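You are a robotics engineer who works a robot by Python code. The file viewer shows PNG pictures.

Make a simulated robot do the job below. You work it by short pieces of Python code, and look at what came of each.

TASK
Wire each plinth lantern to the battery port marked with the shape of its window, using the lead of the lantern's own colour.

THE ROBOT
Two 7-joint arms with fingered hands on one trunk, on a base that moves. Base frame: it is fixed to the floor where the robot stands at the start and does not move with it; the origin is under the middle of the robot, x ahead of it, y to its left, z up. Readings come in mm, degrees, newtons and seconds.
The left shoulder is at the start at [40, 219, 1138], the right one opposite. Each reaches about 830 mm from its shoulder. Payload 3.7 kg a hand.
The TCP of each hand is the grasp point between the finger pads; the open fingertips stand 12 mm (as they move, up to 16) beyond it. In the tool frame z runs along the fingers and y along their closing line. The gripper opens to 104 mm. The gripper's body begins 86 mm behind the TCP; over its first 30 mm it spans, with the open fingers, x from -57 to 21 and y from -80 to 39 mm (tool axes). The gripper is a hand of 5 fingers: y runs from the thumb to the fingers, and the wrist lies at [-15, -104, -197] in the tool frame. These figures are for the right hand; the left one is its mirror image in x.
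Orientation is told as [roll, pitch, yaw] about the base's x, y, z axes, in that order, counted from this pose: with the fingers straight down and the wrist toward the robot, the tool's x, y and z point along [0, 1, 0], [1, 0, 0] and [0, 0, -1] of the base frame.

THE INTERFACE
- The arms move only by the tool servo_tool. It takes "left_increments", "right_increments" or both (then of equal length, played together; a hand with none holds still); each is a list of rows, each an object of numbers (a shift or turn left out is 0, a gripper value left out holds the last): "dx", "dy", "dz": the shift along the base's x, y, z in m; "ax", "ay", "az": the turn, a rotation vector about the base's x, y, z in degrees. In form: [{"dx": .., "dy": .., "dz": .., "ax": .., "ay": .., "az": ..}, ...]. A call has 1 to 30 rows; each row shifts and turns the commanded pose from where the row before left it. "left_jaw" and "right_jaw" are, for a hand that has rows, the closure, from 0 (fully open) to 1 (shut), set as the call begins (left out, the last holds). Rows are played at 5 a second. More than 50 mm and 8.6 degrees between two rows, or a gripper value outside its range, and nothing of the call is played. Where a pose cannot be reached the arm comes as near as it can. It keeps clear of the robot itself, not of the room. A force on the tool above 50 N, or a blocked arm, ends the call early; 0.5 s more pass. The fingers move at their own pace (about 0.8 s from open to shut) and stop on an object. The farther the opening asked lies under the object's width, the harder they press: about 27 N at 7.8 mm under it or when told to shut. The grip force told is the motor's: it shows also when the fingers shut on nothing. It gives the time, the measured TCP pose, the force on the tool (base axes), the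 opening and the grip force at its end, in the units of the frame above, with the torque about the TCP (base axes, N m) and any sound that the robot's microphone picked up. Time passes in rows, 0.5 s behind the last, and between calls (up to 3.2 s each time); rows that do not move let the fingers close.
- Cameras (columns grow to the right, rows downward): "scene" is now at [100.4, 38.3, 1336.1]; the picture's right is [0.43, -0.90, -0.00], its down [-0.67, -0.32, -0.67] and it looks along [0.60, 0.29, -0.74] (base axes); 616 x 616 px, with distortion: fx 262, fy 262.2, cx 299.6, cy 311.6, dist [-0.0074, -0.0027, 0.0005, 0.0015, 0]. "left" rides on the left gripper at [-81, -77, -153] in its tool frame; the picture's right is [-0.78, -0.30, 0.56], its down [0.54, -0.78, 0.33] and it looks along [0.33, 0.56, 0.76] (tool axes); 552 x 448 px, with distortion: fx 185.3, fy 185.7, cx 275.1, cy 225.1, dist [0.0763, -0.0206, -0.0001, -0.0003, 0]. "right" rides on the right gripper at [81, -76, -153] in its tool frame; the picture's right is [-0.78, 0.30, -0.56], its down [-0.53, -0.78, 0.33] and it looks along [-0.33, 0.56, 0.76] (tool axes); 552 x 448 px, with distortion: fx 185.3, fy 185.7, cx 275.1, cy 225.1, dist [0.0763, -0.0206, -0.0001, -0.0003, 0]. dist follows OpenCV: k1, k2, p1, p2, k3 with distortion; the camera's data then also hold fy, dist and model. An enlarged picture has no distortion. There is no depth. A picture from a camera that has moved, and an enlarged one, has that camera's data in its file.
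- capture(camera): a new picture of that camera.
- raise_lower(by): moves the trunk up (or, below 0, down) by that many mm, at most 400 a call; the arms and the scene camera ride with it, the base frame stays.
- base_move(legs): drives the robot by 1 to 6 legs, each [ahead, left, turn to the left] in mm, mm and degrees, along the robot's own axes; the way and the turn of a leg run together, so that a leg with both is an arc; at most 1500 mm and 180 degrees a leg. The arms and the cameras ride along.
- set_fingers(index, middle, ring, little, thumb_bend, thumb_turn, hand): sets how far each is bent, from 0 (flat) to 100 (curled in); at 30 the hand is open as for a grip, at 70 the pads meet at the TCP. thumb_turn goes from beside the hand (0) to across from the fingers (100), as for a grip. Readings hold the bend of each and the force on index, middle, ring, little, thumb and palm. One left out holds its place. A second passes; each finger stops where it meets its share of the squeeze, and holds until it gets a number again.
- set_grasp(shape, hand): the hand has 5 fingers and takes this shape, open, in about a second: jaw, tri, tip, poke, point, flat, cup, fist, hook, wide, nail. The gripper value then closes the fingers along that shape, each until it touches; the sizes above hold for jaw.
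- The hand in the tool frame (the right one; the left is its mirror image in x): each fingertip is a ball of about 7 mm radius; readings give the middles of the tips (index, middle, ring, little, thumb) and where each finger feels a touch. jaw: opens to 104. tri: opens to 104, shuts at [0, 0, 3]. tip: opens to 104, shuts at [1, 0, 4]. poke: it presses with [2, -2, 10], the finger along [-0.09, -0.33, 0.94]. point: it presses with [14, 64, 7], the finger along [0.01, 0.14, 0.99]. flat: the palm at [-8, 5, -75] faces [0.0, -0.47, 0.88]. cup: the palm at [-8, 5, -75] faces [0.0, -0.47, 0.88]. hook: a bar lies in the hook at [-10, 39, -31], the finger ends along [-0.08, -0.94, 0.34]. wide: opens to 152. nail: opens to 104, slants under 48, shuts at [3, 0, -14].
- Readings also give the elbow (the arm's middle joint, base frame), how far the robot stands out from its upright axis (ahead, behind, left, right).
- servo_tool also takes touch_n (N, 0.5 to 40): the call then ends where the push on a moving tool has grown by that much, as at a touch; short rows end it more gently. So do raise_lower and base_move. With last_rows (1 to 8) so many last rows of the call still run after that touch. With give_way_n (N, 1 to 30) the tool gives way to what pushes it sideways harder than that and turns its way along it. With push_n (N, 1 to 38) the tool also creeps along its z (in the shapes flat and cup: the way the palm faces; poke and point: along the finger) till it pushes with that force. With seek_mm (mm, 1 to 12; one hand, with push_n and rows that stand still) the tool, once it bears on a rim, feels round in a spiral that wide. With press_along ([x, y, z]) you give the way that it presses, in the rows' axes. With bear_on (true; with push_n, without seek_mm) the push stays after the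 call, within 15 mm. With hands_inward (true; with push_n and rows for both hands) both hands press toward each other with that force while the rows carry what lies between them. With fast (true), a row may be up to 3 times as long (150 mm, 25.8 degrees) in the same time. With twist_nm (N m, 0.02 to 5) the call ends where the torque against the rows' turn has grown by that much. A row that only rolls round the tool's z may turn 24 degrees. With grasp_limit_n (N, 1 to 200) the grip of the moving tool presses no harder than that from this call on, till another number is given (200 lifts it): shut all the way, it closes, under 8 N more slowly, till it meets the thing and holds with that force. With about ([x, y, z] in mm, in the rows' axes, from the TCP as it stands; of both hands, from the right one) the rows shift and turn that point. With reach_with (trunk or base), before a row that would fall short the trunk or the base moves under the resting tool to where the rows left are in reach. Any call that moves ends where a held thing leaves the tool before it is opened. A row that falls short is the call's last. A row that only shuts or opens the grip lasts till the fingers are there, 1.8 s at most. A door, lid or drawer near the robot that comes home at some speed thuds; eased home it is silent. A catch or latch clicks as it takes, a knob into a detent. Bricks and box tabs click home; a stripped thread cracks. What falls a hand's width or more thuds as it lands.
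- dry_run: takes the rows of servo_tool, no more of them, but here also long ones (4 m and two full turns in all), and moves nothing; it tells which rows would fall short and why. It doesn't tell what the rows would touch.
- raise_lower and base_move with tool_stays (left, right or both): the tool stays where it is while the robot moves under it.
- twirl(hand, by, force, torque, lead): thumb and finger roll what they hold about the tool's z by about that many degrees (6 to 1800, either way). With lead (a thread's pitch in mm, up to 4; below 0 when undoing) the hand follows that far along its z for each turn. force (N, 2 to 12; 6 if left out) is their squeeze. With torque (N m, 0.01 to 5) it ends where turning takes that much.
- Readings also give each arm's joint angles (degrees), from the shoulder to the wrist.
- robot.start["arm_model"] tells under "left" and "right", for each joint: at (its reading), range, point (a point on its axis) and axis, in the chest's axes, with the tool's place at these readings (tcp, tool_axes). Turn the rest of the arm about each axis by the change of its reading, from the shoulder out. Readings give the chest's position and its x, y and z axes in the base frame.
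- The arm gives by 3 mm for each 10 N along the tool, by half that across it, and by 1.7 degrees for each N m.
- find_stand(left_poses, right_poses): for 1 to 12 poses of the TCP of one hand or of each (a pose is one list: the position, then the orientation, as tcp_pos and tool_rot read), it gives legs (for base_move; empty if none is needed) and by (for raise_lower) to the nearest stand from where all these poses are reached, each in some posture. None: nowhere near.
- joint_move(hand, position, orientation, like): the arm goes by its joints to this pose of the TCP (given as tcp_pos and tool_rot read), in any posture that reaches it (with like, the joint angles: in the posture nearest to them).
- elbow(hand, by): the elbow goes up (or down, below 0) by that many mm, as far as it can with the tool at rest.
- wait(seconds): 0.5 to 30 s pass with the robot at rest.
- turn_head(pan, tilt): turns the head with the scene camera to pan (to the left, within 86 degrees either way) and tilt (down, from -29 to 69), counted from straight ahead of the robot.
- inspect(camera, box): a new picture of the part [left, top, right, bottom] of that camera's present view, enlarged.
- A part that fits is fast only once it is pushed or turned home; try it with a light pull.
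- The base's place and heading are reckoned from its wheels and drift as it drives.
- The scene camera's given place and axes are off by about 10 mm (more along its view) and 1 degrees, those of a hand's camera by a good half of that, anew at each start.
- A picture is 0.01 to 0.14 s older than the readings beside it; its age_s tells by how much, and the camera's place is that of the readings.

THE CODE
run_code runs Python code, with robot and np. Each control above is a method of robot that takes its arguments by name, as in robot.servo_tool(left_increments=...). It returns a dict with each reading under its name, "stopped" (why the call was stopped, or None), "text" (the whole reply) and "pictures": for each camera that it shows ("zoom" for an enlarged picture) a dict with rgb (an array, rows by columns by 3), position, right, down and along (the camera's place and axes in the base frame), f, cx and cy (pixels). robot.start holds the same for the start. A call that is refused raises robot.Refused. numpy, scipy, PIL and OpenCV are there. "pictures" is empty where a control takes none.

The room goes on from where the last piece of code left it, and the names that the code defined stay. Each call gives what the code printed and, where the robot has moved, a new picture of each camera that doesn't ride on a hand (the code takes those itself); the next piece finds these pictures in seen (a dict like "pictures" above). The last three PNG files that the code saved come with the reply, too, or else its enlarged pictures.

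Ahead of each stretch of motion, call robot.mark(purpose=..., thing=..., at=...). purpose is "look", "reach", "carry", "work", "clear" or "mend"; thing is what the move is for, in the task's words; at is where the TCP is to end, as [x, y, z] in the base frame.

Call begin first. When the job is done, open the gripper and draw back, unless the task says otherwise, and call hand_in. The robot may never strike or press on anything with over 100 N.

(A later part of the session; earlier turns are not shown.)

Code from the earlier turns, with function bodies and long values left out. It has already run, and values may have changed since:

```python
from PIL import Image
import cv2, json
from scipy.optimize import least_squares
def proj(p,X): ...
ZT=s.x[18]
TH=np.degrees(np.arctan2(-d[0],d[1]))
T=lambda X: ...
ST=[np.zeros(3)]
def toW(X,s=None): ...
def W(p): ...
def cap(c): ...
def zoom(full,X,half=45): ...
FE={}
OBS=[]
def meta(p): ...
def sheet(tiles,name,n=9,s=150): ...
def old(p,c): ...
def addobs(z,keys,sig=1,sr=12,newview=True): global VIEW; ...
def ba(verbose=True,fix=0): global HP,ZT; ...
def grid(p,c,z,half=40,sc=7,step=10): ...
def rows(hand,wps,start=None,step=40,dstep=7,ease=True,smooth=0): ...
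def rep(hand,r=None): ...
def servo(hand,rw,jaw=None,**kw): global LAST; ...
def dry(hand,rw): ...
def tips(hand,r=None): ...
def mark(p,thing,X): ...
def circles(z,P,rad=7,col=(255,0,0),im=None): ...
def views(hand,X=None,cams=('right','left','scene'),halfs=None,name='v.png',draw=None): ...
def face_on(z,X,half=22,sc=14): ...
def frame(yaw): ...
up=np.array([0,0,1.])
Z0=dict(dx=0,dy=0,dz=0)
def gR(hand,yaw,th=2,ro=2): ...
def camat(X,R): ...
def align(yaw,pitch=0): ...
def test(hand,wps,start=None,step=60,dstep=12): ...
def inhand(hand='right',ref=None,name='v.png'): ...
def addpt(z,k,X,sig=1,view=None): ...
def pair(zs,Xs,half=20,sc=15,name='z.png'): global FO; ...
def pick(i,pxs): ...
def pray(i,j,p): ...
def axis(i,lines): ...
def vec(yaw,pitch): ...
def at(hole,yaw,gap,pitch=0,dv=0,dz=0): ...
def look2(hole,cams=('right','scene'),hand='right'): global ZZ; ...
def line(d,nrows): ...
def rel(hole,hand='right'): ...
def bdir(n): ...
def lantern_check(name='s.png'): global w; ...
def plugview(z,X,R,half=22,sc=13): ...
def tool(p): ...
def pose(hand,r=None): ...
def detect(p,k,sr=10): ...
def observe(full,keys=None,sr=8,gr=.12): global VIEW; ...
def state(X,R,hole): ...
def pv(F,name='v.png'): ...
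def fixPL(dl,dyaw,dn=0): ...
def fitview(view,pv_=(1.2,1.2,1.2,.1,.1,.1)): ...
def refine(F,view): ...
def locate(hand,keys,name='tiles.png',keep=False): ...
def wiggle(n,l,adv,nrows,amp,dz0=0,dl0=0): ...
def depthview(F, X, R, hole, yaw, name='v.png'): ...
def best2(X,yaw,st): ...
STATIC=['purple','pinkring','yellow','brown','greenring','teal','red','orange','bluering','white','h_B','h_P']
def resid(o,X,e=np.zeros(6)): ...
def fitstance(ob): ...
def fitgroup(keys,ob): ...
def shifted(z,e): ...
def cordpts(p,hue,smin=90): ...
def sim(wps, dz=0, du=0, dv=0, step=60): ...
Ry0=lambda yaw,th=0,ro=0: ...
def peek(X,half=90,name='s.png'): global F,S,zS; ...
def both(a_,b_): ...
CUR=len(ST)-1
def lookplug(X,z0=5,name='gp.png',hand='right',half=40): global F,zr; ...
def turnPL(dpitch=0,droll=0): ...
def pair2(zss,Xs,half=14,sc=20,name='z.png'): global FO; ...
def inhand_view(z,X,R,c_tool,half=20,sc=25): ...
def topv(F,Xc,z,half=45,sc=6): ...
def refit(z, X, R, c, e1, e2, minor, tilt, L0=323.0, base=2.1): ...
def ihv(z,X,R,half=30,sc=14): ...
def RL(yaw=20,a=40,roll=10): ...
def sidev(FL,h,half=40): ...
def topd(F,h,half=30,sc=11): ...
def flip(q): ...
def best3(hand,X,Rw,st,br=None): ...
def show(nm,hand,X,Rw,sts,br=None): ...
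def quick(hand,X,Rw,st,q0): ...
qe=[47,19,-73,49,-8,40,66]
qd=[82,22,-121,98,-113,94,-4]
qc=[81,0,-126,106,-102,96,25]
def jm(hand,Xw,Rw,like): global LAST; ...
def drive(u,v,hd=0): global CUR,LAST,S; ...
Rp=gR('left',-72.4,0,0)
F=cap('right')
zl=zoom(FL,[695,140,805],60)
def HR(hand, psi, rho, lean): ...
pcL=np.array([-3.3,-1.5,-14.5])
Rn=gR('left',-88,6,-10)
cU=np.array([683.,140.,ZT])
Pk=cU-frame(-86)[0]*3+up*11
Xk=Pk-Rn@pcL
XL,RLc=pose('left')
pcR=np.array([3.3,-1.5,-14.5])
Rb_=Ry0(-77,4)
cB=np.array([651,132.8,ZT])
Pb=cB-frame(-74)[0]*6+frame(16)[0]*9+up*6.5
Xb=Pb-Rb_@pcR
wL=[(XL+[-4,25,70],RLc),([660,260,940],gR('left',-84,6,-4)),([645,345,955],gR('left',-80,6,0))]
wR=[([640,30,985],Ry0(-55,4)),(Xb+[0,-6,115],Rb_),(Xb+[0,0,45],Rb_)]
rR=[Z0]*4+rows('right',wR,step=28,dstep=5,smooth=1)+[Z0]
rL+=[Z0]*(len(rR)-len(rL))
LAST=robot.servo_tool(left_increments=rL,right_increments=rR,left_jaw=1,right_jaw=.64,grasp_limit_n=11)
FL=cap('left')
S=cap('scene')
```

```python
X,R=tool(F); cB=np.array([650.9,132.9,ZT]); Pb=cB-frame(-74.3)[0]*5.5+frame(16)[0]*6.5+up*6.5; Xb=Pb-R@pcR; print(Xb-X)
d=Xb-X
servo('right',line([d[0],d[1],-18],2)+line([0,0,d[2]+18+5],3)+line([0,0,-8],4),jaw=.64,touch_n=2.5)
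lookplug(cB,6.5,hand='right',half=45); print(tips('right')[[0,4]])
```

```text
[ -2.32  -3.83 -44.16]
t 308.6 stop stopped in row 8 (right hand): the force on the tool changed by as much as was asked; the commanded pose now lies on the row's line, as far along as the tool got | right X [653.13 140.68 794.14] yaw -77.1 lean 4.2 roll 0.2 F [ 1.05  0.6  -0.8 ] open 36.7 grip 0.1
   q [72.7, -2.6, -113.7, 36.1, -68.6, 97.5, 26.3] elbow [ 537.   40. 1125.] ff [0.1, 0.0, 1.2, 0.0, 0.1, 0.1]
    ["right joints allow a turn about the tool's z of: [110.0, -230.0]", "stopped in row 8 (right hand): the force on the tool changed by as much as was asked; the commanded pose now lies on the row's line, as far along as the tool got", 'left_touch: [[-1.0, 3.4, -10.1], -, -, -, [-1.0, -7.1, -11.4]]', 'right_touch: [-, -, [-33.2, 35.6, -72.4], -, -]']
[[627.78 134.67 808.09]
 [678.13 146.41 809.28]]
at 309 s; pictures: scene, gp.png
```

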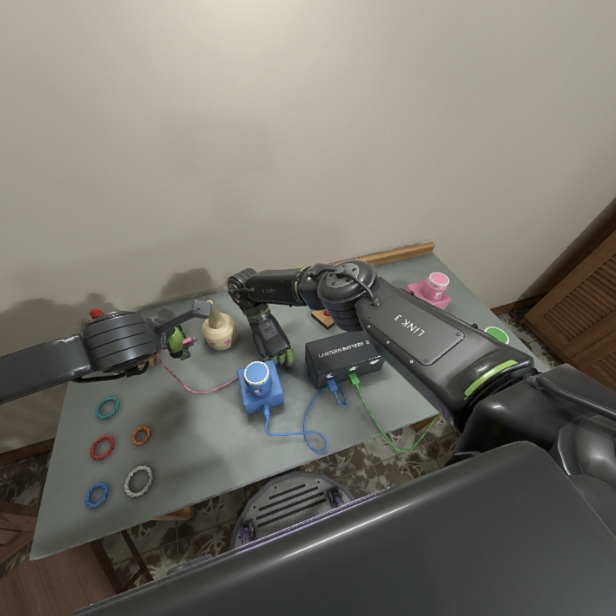

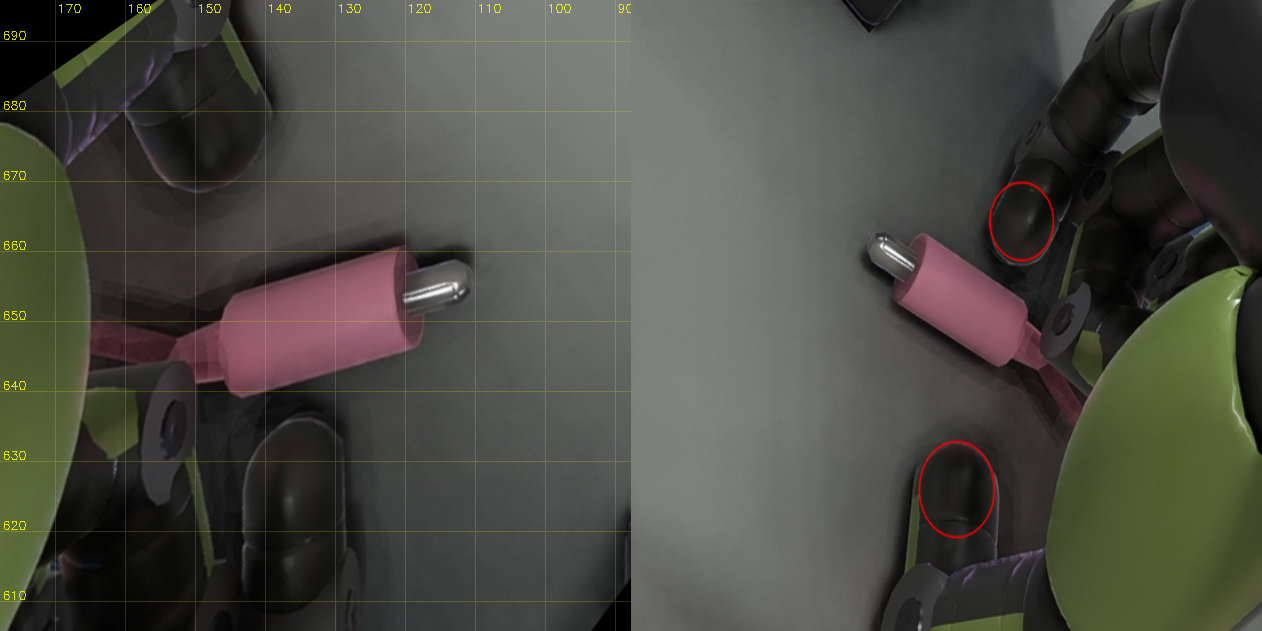

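```python
servo('right',line([4.5,-1,0],2)+line([0,0,-5],3),jaw=.64,touch_n=2.5)
servo('right',[Z0]*6,jaw=1,push_n=3,grasp_limit_n=5)
lookplug(cB,6.5,hand='right',half=45); print(tips('right')[[0,4]],LAST['left_grasp_force'],LAST['left_opening']); X0_,R0_=tool(F); ZR0=zoom(F,cB+up*6,44)
```

```text
t 310.1 stop stopped in row 5 (right hand): the force on the tool changed by as much as was asked; the commanded pose now lies on the row's line, as far along as the tool got | right X [658.38 138.88 792.23] yaw -77.1 lean 4.1 roll 0.2 F [0.19 0.25 1.2 ] open 37.3 grip 0.1
   q [70.4, -3.3, -107.6, 32.8, -75.1, 100.0, 25.1] elbow [ 534.   43. 1114.] ff [1.4, 0.0, 0.1, 0.0, 0.1, 0.0]
    ["right joints allow a turn about the tool's z of: [120.0, -230.0]", "stopped in row 5 (right hand): the force on the tool changed by as much as was asked; the commanded pose now lies on the row's line, as far along as the tool got", 'left_touch: [[-1.3, 4.8, -10.2], -, -, -, [-1.1, -7.1, -13.3]]', 'right_touch: [[5.2, 21.5, -7.4], -, -, -, -]']
t 312.4 stop None | right X [658.37 138.71 791.69] yaw -77.1 lean 4.1 roll 0.2 F [-0.51 -0.25  2.8 ] open 8.7 grip 4.4
   q [70.3, -3.4, -107.7, 32.5, -75.1, 100.0, 24.9] elbow [ 533.   43. 1114.] ff [7.6, 0.1, 0.0, 0.0, 5.4, 0.0]
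    ["right joints allow a turn about the tool's z of: [120.0, -230.0]", 'left_mean force: [-0.12, -0.2, -0.13]', 'left_touch: [[-1.0, 3.9, -10.0], -, -, -, [-1.1, -6.9, -12.8]]', 'right_mean force: [-0.25, 0.1, 2.73]', 'right_touch: [[3.6, 8.6, -11.7], -, -, -, [3.2, -7.4, -15.1]]']
[[649.17 134.28 806.12]
 [671.44 140.06 806.91]] 11.5 6.2
at 312 s; pictures: scene, gp.png
```

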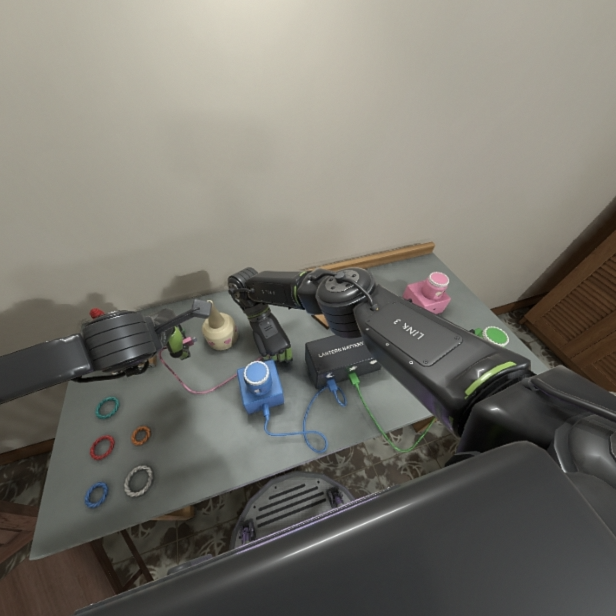

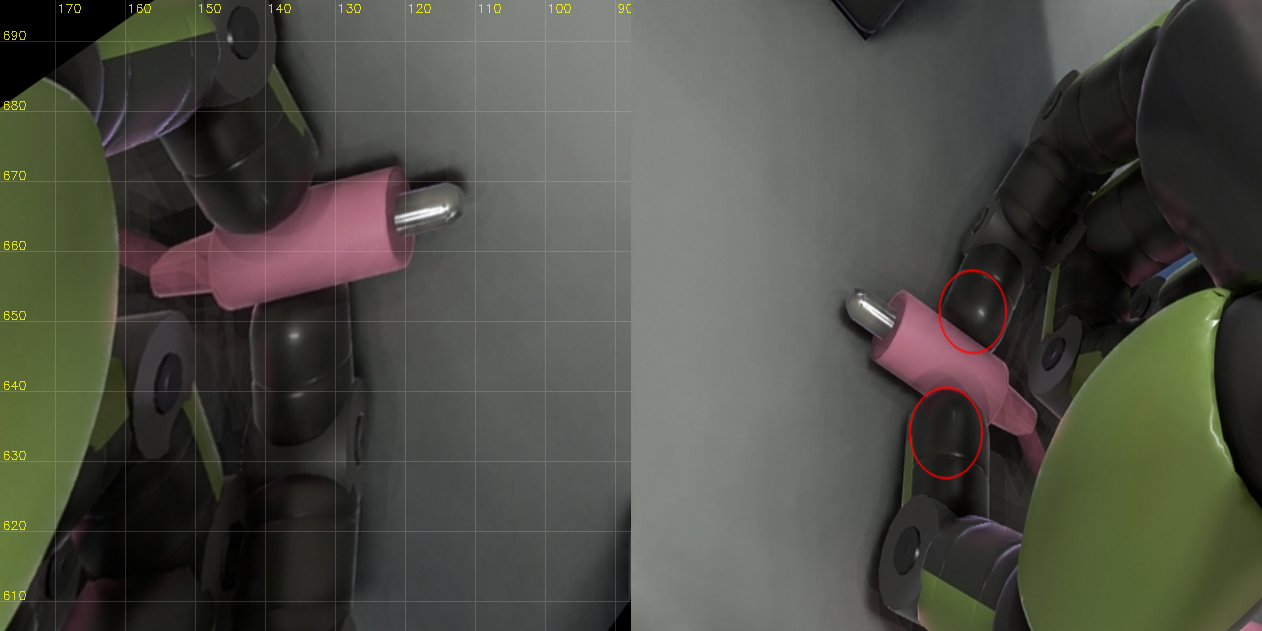

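```python
nB=frame(-76.6)[0]; tipW=np.array([664.9,120.7,ZT+6.5])+nB*9.4; ray=tipW-W(F)['position']; ray/=np.linalg.norm(ray)
PLB=dict(tip=R0_.T@(tipW+ray*2.5-X0_),ax=R0_.T@nB,up=R0_.T@up); print(PLB)
for st in [(195,-115,-10,1228),(195,-100,-15,1228),(195,-130,-10,1228),(195,-110,-5,1130)]:
    print(st)
    print('  L regrip',[round(quick('left',[668,120,792],gR('left',y,8,0),st,[75,0,-110,50,-75,100,25])) for y in (50,65,80)])
    print('  R hold',[round(quick('right',[640,-190,z],gR('right',y,4,ro),st,[90,0,-115,80,-100,105,0])) for z in (950,1020) for y,ro in ((-10,0),(-20,-25),(-40,-25))])
    print('  C',round(quick('left',[501,-57,818],gR('left',0,8,0),st,qc)),round(quick('left',[465,-57,808],gR('left',0,25,0),st,qc)),'E',round(quick('left',[742,-294,843],RL(5,48,10),st,qe)),'D',round(quick('right',[613,-317,818],gR('right',0,5,0),st,qd)))
print(gR('right',0,0,-25).round(2))
```

```text
{'tip': array([ 28.62,  -1.21, -10.59]), 'ax': array([ 1.  , -0.01,  0.07]), 'up': array([ 0.07,  0.  , -1.  ])}
(195, -115, -10, 1228)
  L regrip [20, 20, 20]
  R hold [14, 29, 29, 13, 27, 26]
  C 20 14 E 30 D 22
(195, -100, -15, 1228)
  L regrip [20, 20, 21]
  R hold [11, 29, 27, 11, 27, 26]
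  C 20 14 E 37 D 23
(195, -130, -10, 1228)
  L regrip [20, 20, 20]
  R hold [12, 29, 28, 12, 27, 26]
  C 20 13 E 33 D 22
(195, -110, -5, 1130)
  L regrip [15, 14, 14]
  R hold [13, 26, 25, 10, 22, 21]
  C 22 11 E 32 D 20
[[ 1.    0.    0.  ]
 [ 0.   -0.91  0.42]
 [ 0.   -0.42 -0.91]]
at 312 s; pictures: none, as the robot has not moved
```

```python
mark('carry','pink lead to the battery and the pink lantern',[640,215,1090])
servo('right',line([2,0,24],3)+[Z0],jaw=1,grasp_limit_n=6)
X,R=pose('right'); XL,RLc=pose('left')
wR=[(X+[3,0,70],R),([662,170,990],Ry0(-72,4,-6)),([650,205,1095],Ry0(-62,4,-15))]
wL=[([650,390,1010],gR('left',-65,6,0)),([640,470,1075],gR('left',-15,7,0)),([620,515,1095],gR('left',45,8,0))]
rL=rows('left',wL,step=26,dstep=7.5,smooth=1); rR=rows('right',wR,step=20,dstep=5,smooth=1); N=max(len(rL),len(rR))+1; rL+=[Z0]*(N-len(rL)); rR+=[Z0]*(N-len(rR))
t_=robot.dry_run(left_increments=rL,right_increments=rR)['text'].split('\n')[0]; print(N,t_)
if 'every row' in t_:
    LAST=robot.servo_tool(left_increments=rL,right_increments=rR,left_jaw=1,right_jaw=1,grasp_limit_n=11); rep('left'); rep('right')
    PL=PLB; F=cap('right'); pv(F)
```

```text
t 313.5 stop None | right X [660.36 139.01 814.87] yaw -77.3 lean 4.2 roll -0.0 F [-0.35 -0.09 -0.1 ] open 7.6 grip 5.7
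   q [73.2, -0.5, -106.6, 39.0, -74.2, 101.1, 28.3] elbow [ 540.   26. 1127.] ff [5.6, 0.0, 0.0, 0.0, 5.6, 0.0]
    ["right joints allow a turn about the tool's z of: [120.0, -220.0]", 'left_touch: [[-1.1, 3.9, -10.4], -, -, -, [-0.7, -7.2, -13.1]]', 'right_touch: [[4.0, 5.7, -14.2], -, -, -, [3.0, -8.2, -14.0]]']
20 every row is in reach
t 317.9 stop None | left X [ 620.13  517.12 1093.86] yaw 45.0 lean 7.9 roll 0.3 F [ 0.09 -0.35 -1.3 ] open 6.3 grip 11.1
   q [124.1, 35.9, -126.2, 98.3, -67.9, 111.0, 7.8] elbow [ 469.  613. 1368.] ff [9.9, 0.0, 0.0, 0.1, 9.9, 0.0]
    ["left joints allow a turn about the tool's z of: [170.0, -180.0]", "right joints allow a turn about the tool's z of: [140.0, -210.0]", 'left_touch: [[-1.4, 4.2, -10.2], -, -, -, [-0.9, -7.0, -12.8]]', 'right_touch: [[4.0, 5.5, -13.8], -, -, -, [3.7, -7.6, -13.8]]']
t 317.9 stop None | right X [ 649.26  205.36 1093.26] yaw -62.9 lean 3.8 roll -14.9 F [-0.95  0.64 -0.4 ] open 7.3 grip 10.8
   q [108.3, 5.5, -101.0, 73.7, -58.8, 105.9, 40.5] elbow [ 540.   -7. 1324.] ff [10.0, 0.1, 0.0, 0.0, 9.8, 0.0]
    ["left joints allow a turn about the tool's z of: [170.0, -180.0]", "right joints allow a turn about the tool's z of: [140.0, -210.0]", 'left_touch: [[-1.4, 4.2, -10.2], -, -, -, [-0.9, -7.0, -12.8]]', 'right_touch: [[4.0, 5.5, -13.8], -, -, -, [3.7, -7.6, -13.8]]']
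at 318 s; pictures: scene, v.png
```

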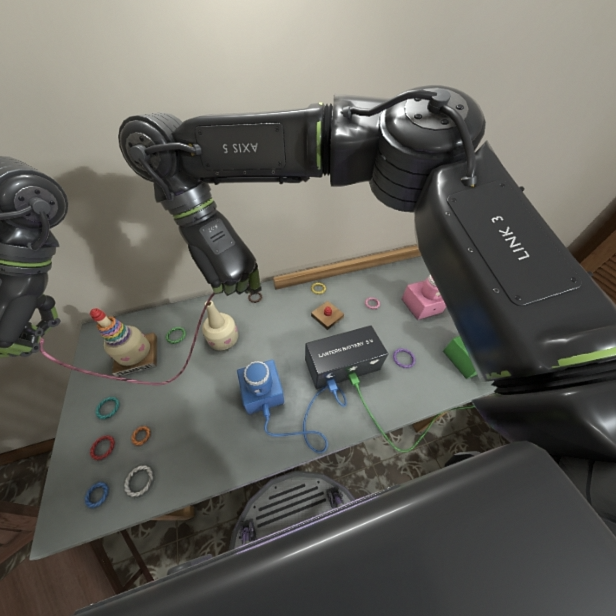

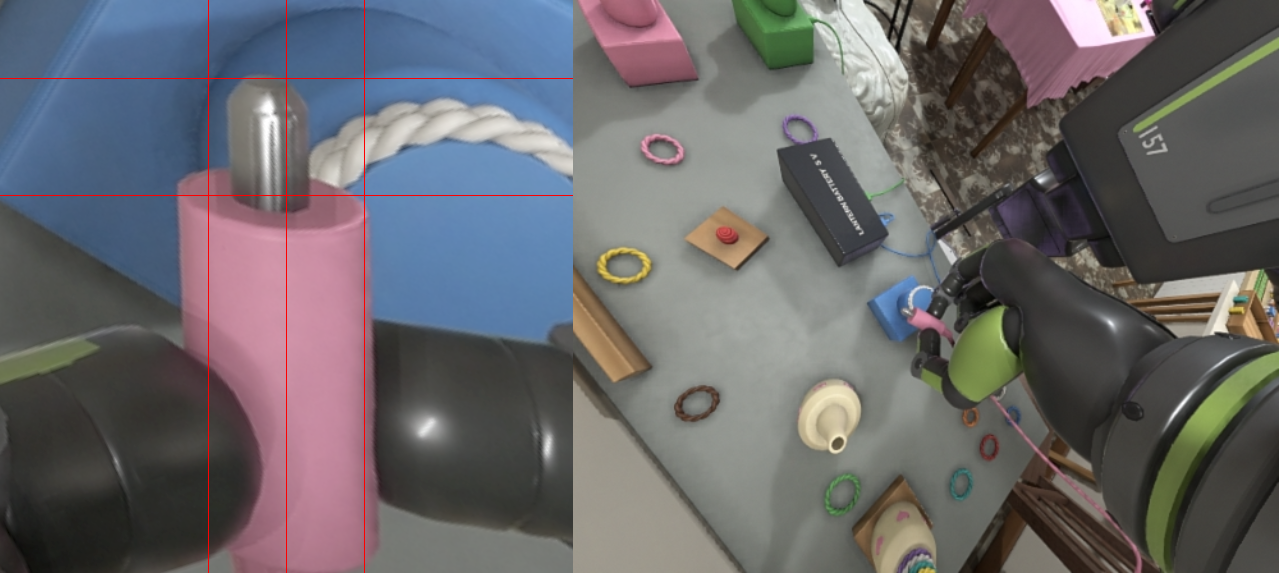

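```python
mark('carry','pink lead to the battery and the pink lantern',[636,-224,1093])
drive(192,-110,-12); rep('left'); rep('right')
```

```text
None [222.1, -64.3, 6.8] 320.4
Traceback (most recent call last):
  File "code158", line 2, in <module>
    drive(192,-110,-12); rep('left'); rep('right')
    ~~~~~^^^^^^^^^^^^^^
  File "code140", line 6, in drive
    S=cap('scene'); n0=len(OBS); t=observe(S,STATIC+['t1','t2','t3'],sr=12); fitstance(OBS[n0:]); del OBS[n0:]; sheet(t,'tiles.png')
                                                                             ~~~~~~~~~^^^^^^^^^^
  File "code68", line 13, in fitstance
    s=least_squares(f,ST[CUR].copy(),loss='soft_l1',f_scale=.6); r_=f(s.x); print('stance',s.x,[(o['cam'][0],o['k'],round(float(np.linalg.norm(r_[2*i:2*i+2])),1)) for i,o in enumerate(ob)])
  File "code68", line 12, in f
    ST[CUR]=x.copy(); return np.concatenate([resid(o,FE[o['k']]['X']) for o in ob])
                             ~~~~~~~~~~~~~~^^^^^^^^^^^^^^^^^^^^^^^^^^^^^^^^^^^^^^^^
ValueError: need at least one array to concatenate
at 320 s; pictures: scene, 1095_zoom.png, 1096_zoom.png, 1097_zoom.png
```

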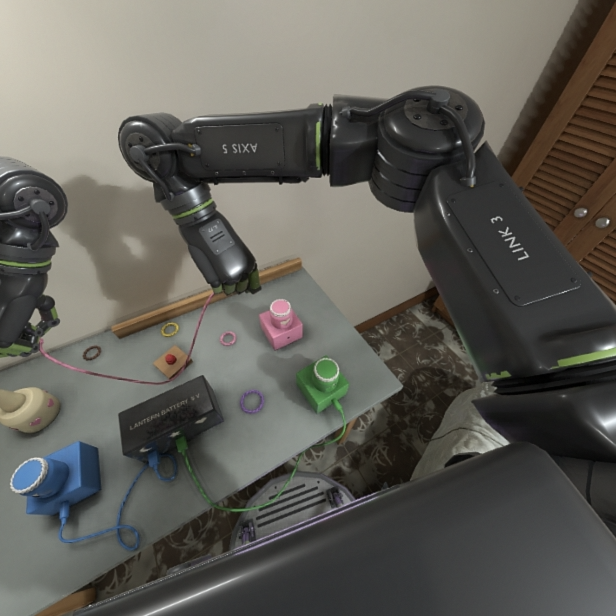

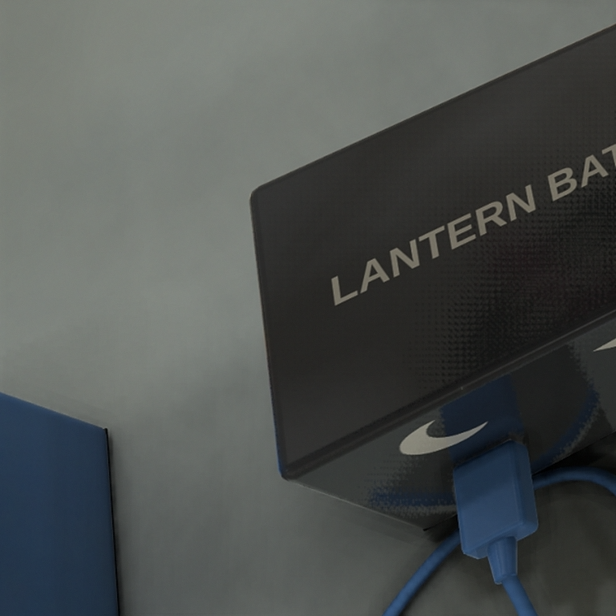

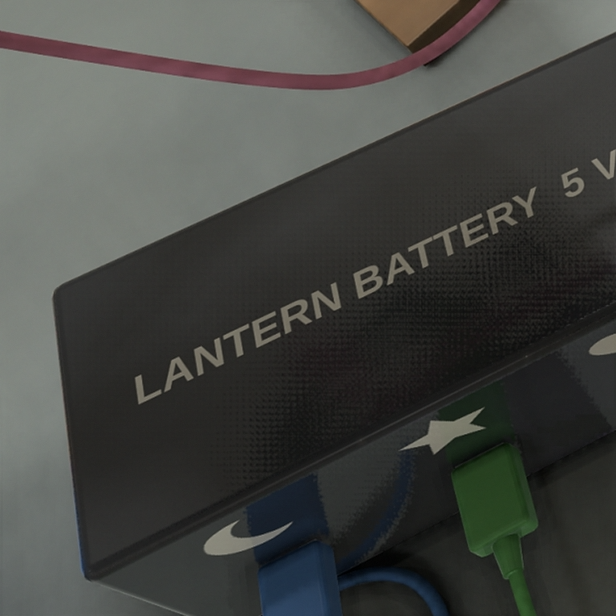

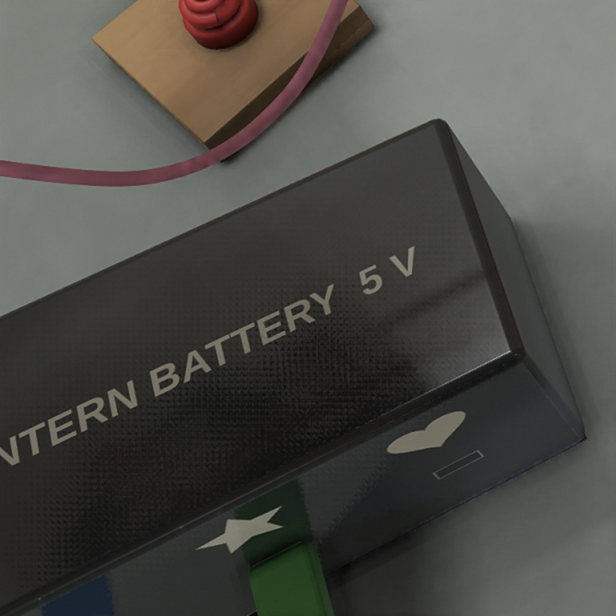

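```python
ST[CUR]=ST[CUR-1].copy()
man={'purple':(252,402),'pinkring':(228,339),'yellow':(171,329),'brown':(93,353)}
def f_(x):
    ST[CUR]=x.copy(); return np.concatenate([proj(W(S),FE[k]['X'])[0]-p for k,p in man.items()])
s_=least_squares(f_,ST[CUR].copy()); print(s_.x,f_(s_.x))
n0=len(OBS); t=observe(S,STATIC+['t1','t2','t3','s_heart','p_heart','s_star'],sr=10); fitstance(OBS[n0:]); del OBS[n0:]; sheet(t,'tiles.png')
rep('left'); rep('right'); x,y,a=LAST['robot x, y, heading']; print('base',toW(T([x,y,0])),a-TH+ST[CUR][2], toW(T(LAST['chest position'])))
```

```text
[-2.64 21.73  1.23] [ 0.16  0.05  0.51 -0.17 -0.44  0.49 -0.27 -0.52]
stance [-3.45 21.62  0.92] [('s', 'purple', 1.0), ('s', 'pinkring', 0.7), ('s', 'yellow', 0.2), ('s', 'brown', 0.2), ('s', 'h_P', 0.3), ('s', 't1', 0.2), ('s', 't2', 0.2), ('s', 't3', 0.1), ('s', 's_heart', 0.2), ('s', 'p_heart', 0.4), ('s', 's_star', 0.2)]
t 320.4 stop None | left X [ 662.56   89.88 1092.99] yaw 33.7 lean 7.9 roll 0.2 F [-0.29 -1.17 -0.2 ] open 6.3 grip 10.9
   q [124.1, 35.9, -126.2, 98.4, -67.9, 111.0, 7.7] elbow [ 534.  194. 1369.] ff [9.9, 0.0, 0.0, 0.0, 9.9, 0.0]
    ['left_touch: [[-1.5, 4.0, -9.6], -, -, -, [-1.0, -6.8, -13.0]]', 'right_touch: [[3.5, 4.5, -13.7], -, -, -, [4.3, -9.2, -13.0]]']
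t 320.4 stop None | right X [ 629.44 -220.9  1093.9 ] yaw -74.2 lean 3.9 roll -14.9 F [-0.44  0.57 -0.2 ] open 5.9 grip 11.0
   q [108.3, 5.4, -101.0, 73.5, -58.8, 105.9, 40.4] elbow [ 476. -428. 1323.] ff [9.8, 0.0, 0.0, 0.1, 9.6, 0.0]
    ['left_touch: [[-1.5, 4.0, -9.6], -, -, -, [-1.0, -6.8, -13.0]]', 'right_touch: [[3.5, 4.5, -13.7], -, -, -, [4.3, -9.2, -13.0]]']
base [ 188.55 -115.31    0.  ] -10.94644126453619 [ 192.76 -113.3  1225.  ]
at 320 s; pictures: tiles.png
```

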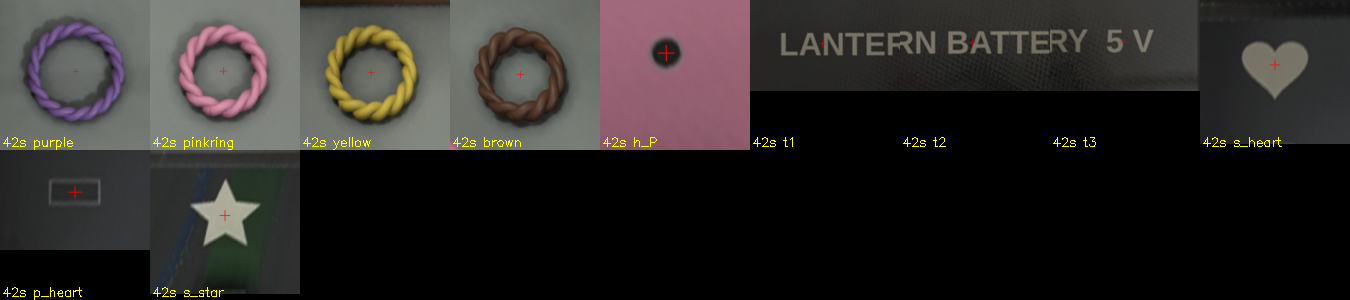

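```python
X,R=pose('right'); XL,RLc=pose('left')
Rs=gR('left',75,8,0); Xs=np.array([682,125,ZT+12.5])-Rs@pcL
wL=[([675,110,1000],gR('left',60,8,0)),(Xs+[0,0,90],Rs),(Xs+[0,0,14],Rs)]
Rh=Ry0(-15,4,-25); wR=[([665,-205,1050],Ry0(-45,4,-22)),([690,-180,975],Rh)]
rL=rows('left',wL,step=22,dstep=5,smooth=1); rR=rows('right',wR,step=14,dstep=5,smooth=1); N=max(len(rL),len(rR))+1; rL+=[Z0]*(N-len(rL)); rR+=[Z0]*(N-len(rR))
t_=robot.dry_run(left_increments=rL,right_increments=rR)['text'].split('\n')[0]; print(N,t_)
def lookU(X,z0=10,half=45):
    global FL,S,zl
    FL=cap('left'); zl=zoom(FL,X,58); S=cap('scene'); zs=zoom(S,[670,-20,860],75)
    Image.fromarray(np.hstack([grid(zl,(X[0],X[1]),ZT+z0,half,7),cv2.resize(zl['rgb'],(700,half*14+1)),cv2.resize(zs['rgb'],(half*14+1,half*14+1))])).save('z.png')
if 'every row' in t_:
    mark('carry','pink lead flat plug: set it down to turn it flat',Xs)
    LAST=robot.servo_tool(left_increments=rL,right_increments=rR,left_jaw=1,right_jaw=1); rep('left'); rep('right')
    lookU([682,125,ZT+15],25); F=cap('right'); pv(F)
```

```text
16 every row is in reach
t 324.5 stop None | left X [676.51 121.28 813.92] yaw 74.9 lean 7.9 roll 0.1 F [ 0.69 -0.76  0.  ] open 6.3 grip 11.0
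   q [82.6, 32.6, -124.2, 63.6, -68.6, 89.9, 24.8] elbow [ 575.  167. 1183.] ff [9.4, 0.0, 0.0, 0.0, 9.4, 0.1]
    ["left joints allow a turn about the tool's z of: [210.0, -130.0]", "right joints allow a turn about the tool's z of: [360.0, -240.0]", 'left_touch: [[-0.3, 4.1, -10.1], -, -, -, [-1.4, -6.6, -13.9]]', 'right_touch: [[3.8, 4.2, -12.0], -, -, -, [3.6, -7.8, -14.3]]']
t 324.5 stop None | right X [ 690.47 -181.63  974.45] yaw -16.6 lean 3.5 roll -25.2 F [ 0.67  0.72 -0.1 ] open 5.5 grip 10.7
   q [96.6, 3.1, -105.5, 75.1, -85.9, 87.6, -13.6] elbow [ 490. -422. 1260.] ff [10.4, 0.1, 0.0, 0.0, 9.9, 0.0]
    ["left joints allow a turn about the tool's z of: [210.0, -130.0]", "right joints allow a turn about the tool's z of: [360.0, -240.0]", 'left_touch: [[-0.3, 4.1, -10.1], -, -, -, [-1.4, -6.6, -13.9]]', 'right_touch: [[3.8, 4.2, -12.0], -, -, -, [3.6, -7.8, -14.3]]']
at 324 s; pictures: scene, z.png, v.png
```

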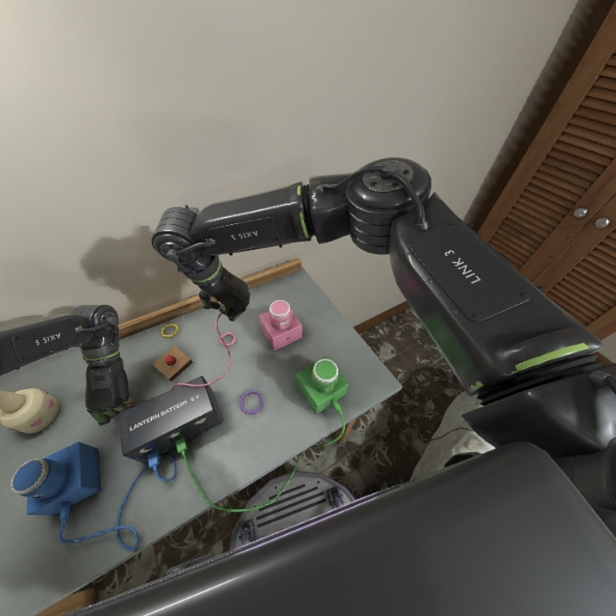

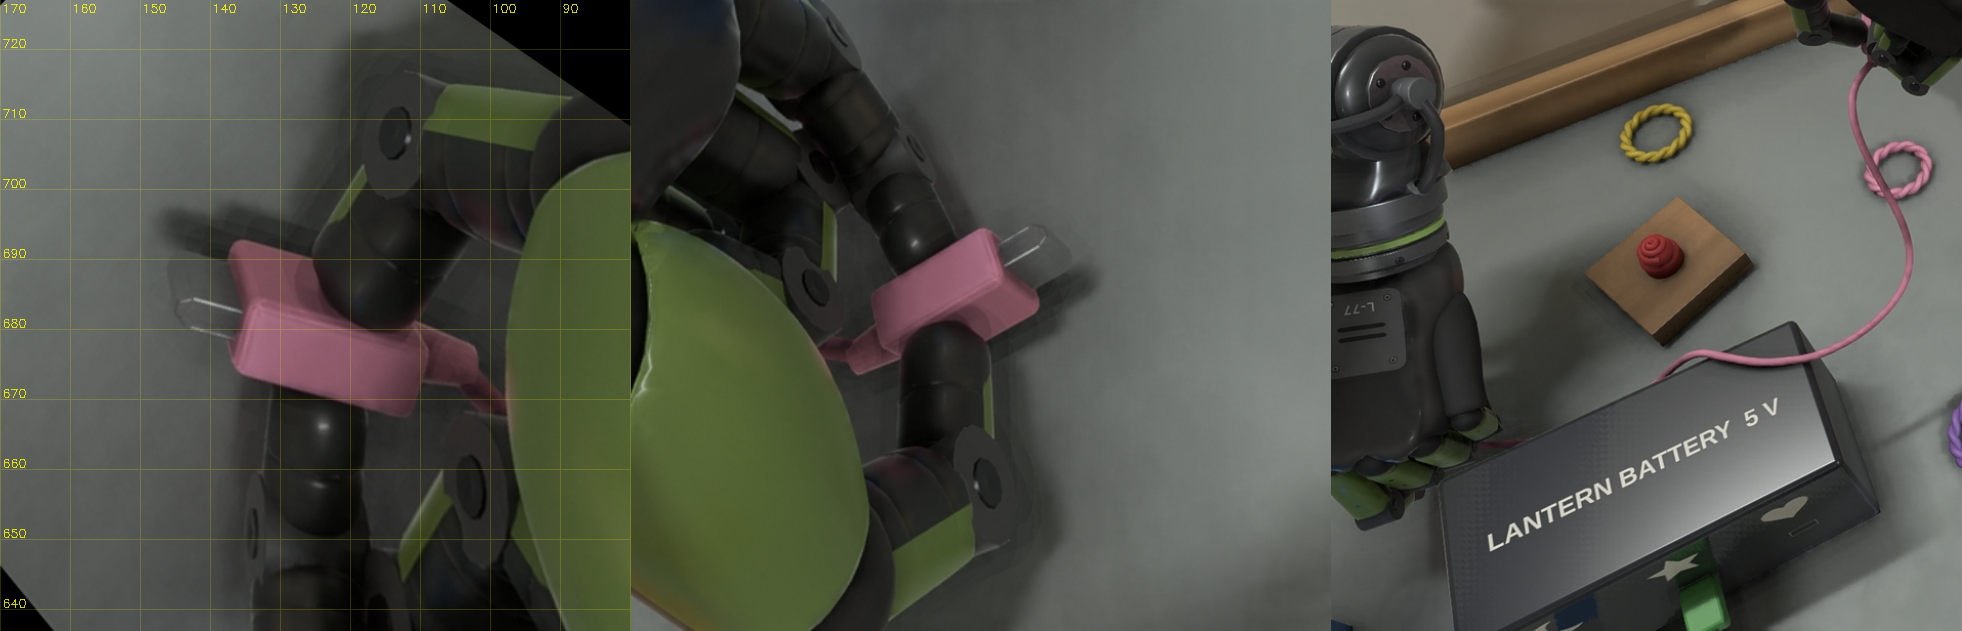

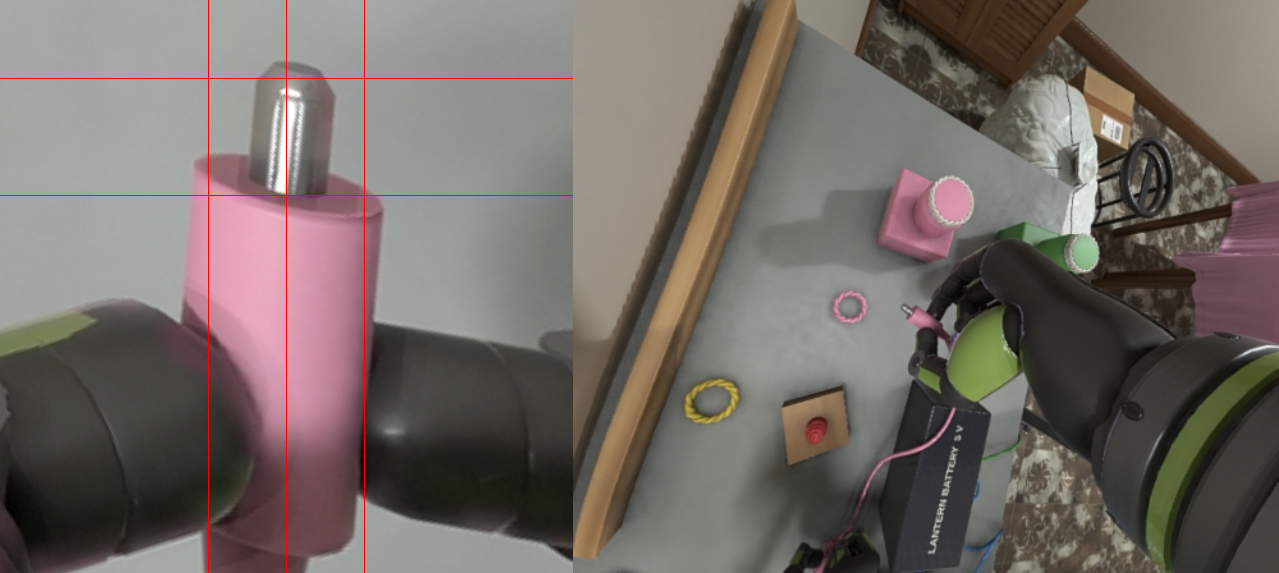

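```python
rL=line([4,0,-6],4)+line([0,0,-12],5); rR=line([48,0,-8],6)+[Z0]*3
t_=robot.dry_run(left_increments=rL,right_increments=rR)['text'].split('\n')[0]; print(t_)
LAST=robot.servo_tool(left_increments=rL,right_increments=rR,left_jaw=1,right_jaw=1,touch_n=2); rep('left'); rep('right')
lookU([682,122,ZT+8],17)
```

```text
every row is in reach
t 327.3 stop None | left X [683.16 121.72 795.14] yaw 75.0 lean 7.9 roll -0.0 F [-0.7 -0.5  1.4] open 6.6 grip 11.1
   q [80.0, 30.6, -123.9, 58.7, -68.7, 89.4, 22.6] elbow [ 575.  155. 1167.] ff [10.1, 0.1, 0.0, 0.0, 10.0, 0.0]
    ["left joints allow a turn about the tool's z of: [160.0, -130.0]", "right joints allow a turn about the tool's z of: [40.0, -230.0]", 'left_touch: [[-1.2, 3.9, -10.0], -, -, -, [-1.1, -6.7, -12.8]]', 'right_touch: [[5.5, 3.8, -12.9], -, -, -, [3.6, -8.8, -13.5]]']
t 327.3 stop None | right X [ 738.97 -180.69  966.12] yaw -16.6 lean 3.6 roll -25.3 F [-0.03  1.17 -0.1 ] open 5.7 grip 10.9
   q [92.2, -2.8, -102.6, 57.7, -89.4, 89.6, -24.3] elbow [ 498. -390. 1236.] ff [10.0, 0.0, 0.0, 0.0, 9.9, 0.1]
    ["left joints allow a turn about the tool's z of: [160.0, -130.0]", "right joints allow a turn about the tool's z of: [40.0, -230.0]", 'left_touch: [[-1.2, 3.9, -10.0], -, -, -, [-1.1, -6.7, -12.8]]', 'right_touch: [[5.5, 3.8, -12.9], -, -, -, [3.6, -8.8, -13.5]]']
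at 327 s; pictures: scene, z.png
```

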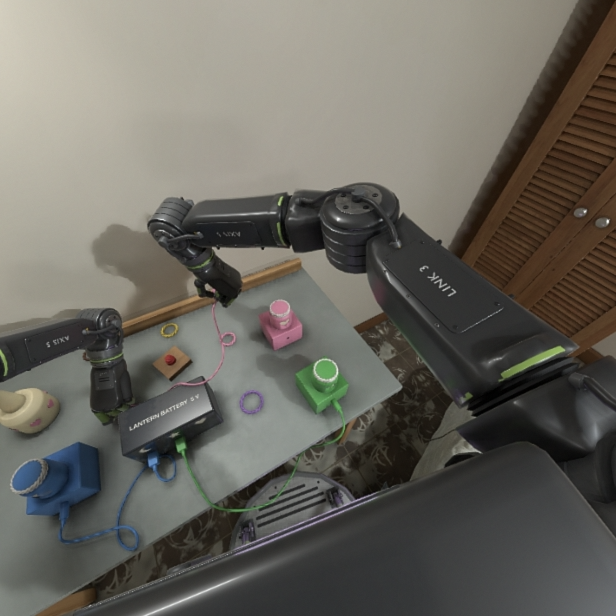

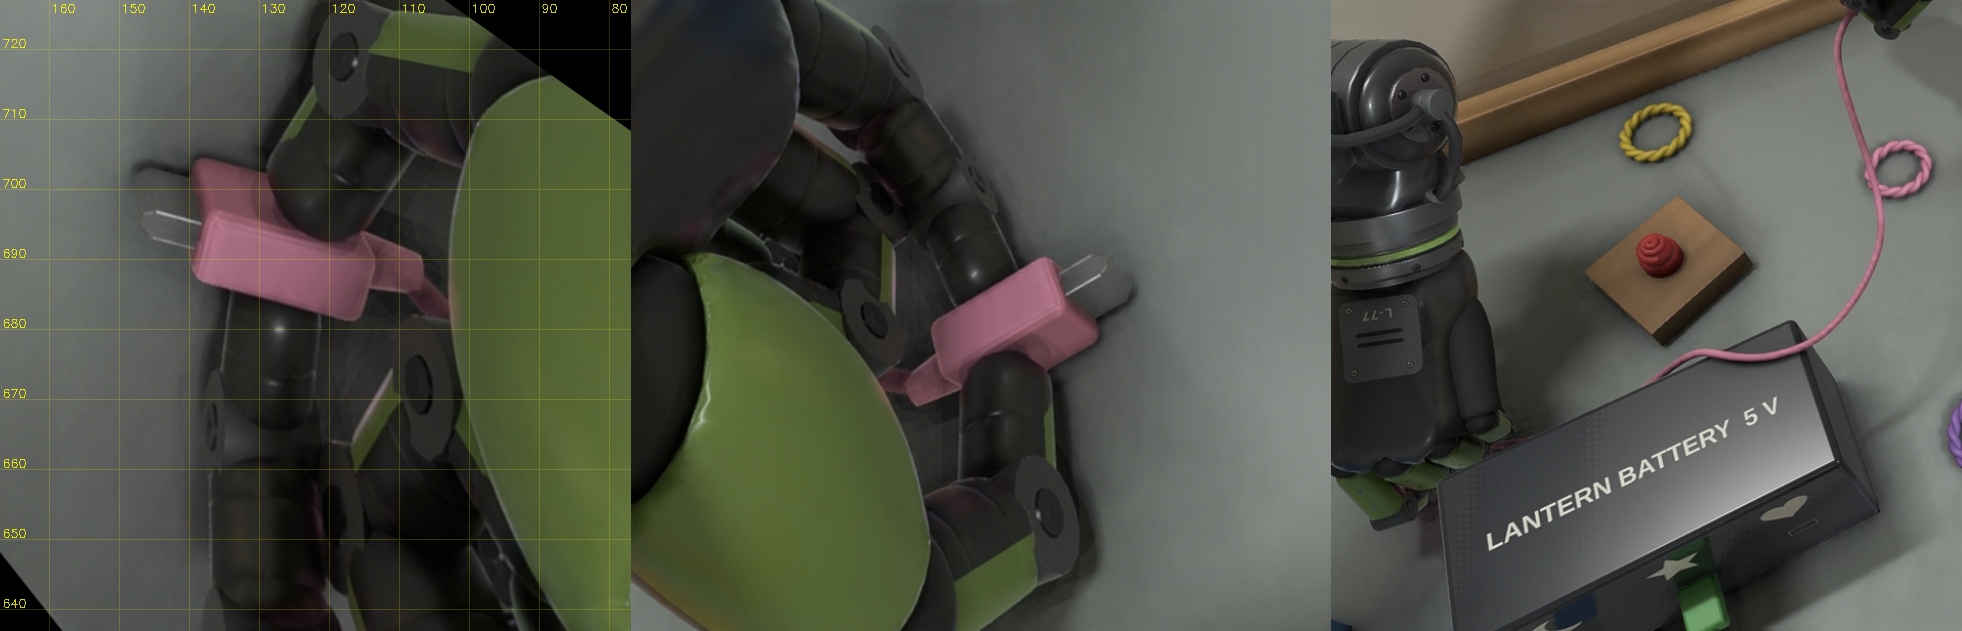

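```python
mark('work','pink lead flat plug: let it turn flat',[683,122,796])
servo('left',line([0,0,1.5],2)+[Z0]*4,jaw=.6)
lookU([688,125,ZT+8],10)
```

```text
t 329.4 stop None | left X [684.31 121.49 796.61] yaw 74.9 lean 7.9 roll 0.1 F [ 0.19 -0.38 -0.7 ] open 42.0 grip 0.1
   q [80.0, 30.5, -123.9, 58.7, -68.7, 89.4, 22.6] elbow [ 575.  159. 1170.] ff [0.0, 0.0, 0.0, 0.0, 0.0, 0.0]
    ["left joints allow a turn about the tool's z of: [160.0, -130.0]", 'left_mean force: [0.04, 0.04, 0.12]', 'right_mean force: [0.27, -0.08, -0.33]', 'right_touch: [[3.4, 4.3, -12.7], -, -, -, [3.6, -9.2, -14.2]]']
at 329 s; pictures: scene, z.png
```

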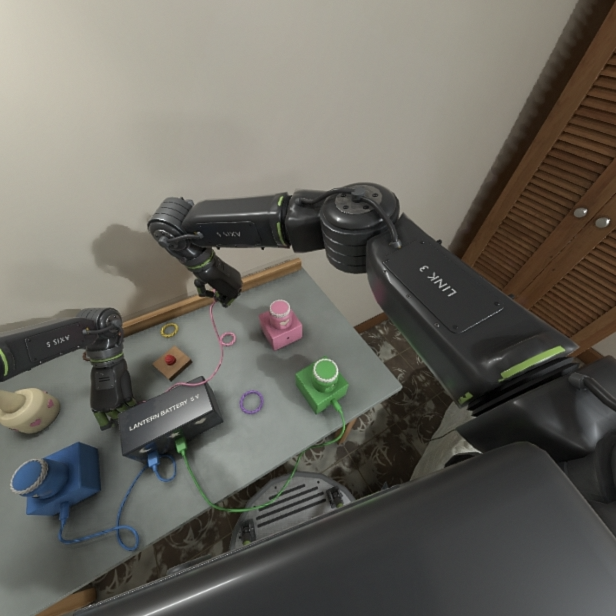

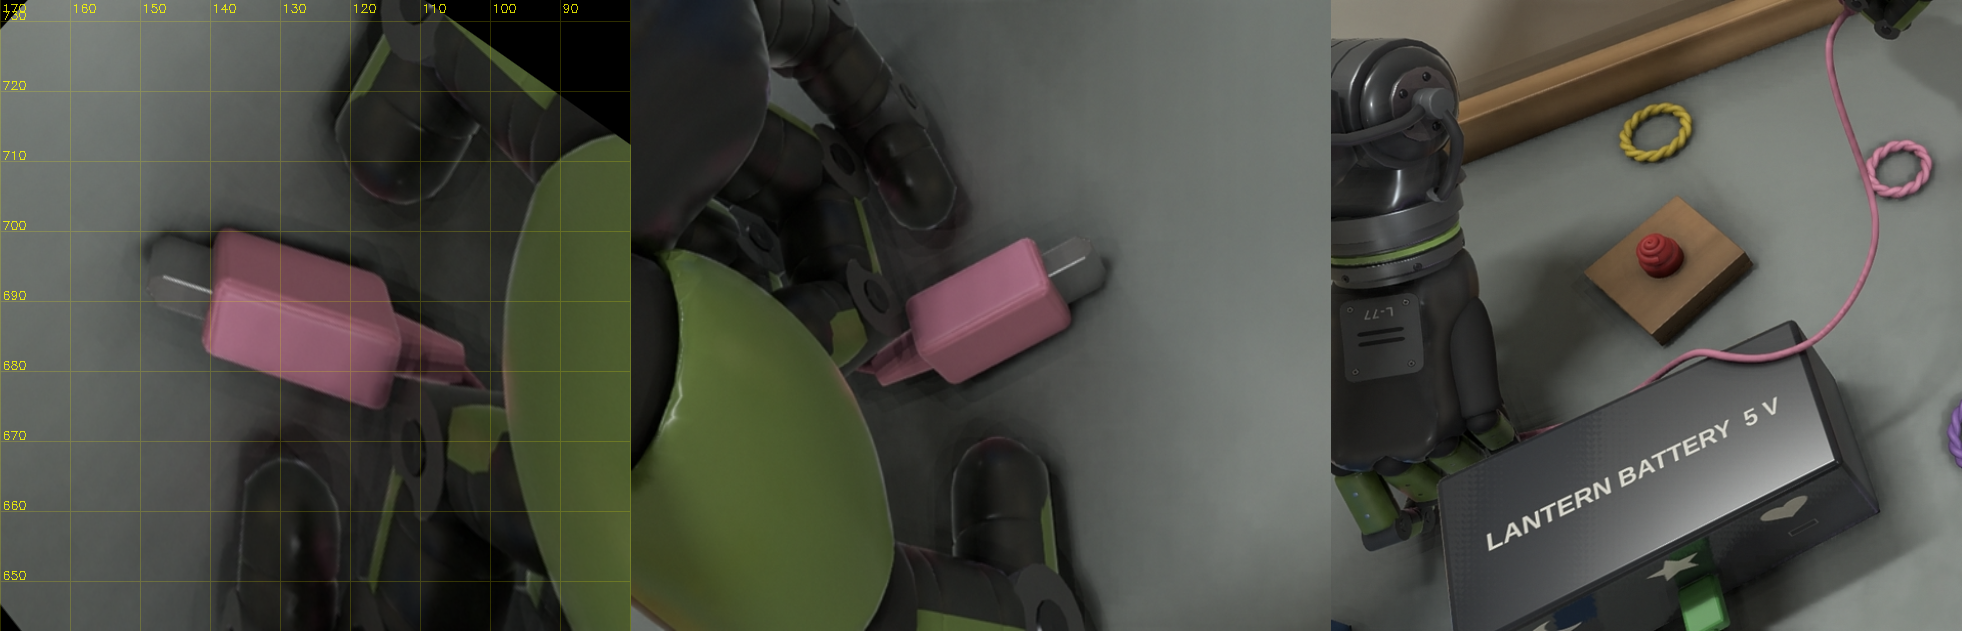

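```python
F=cap('right'); S=cap('scene'); zc=zoom(F,[650,-30,860],105); zs=zoom(S,[670,-60,880],60)
Image.fromarray(np.hstack([cv2.resize(zc['rgb'],(1000,813)),cv2.resize(zs['rgb'],(813,813))])).save('z.png'); print(W(F)['position'],W(S)['position'],zc['rgb'].shape)
```

```text
[ 810.18 -193.02 1143.84] [ 287.36 -160.83 1427.91] (449, 552, 3)
at 329 s; pictures: z.png
```

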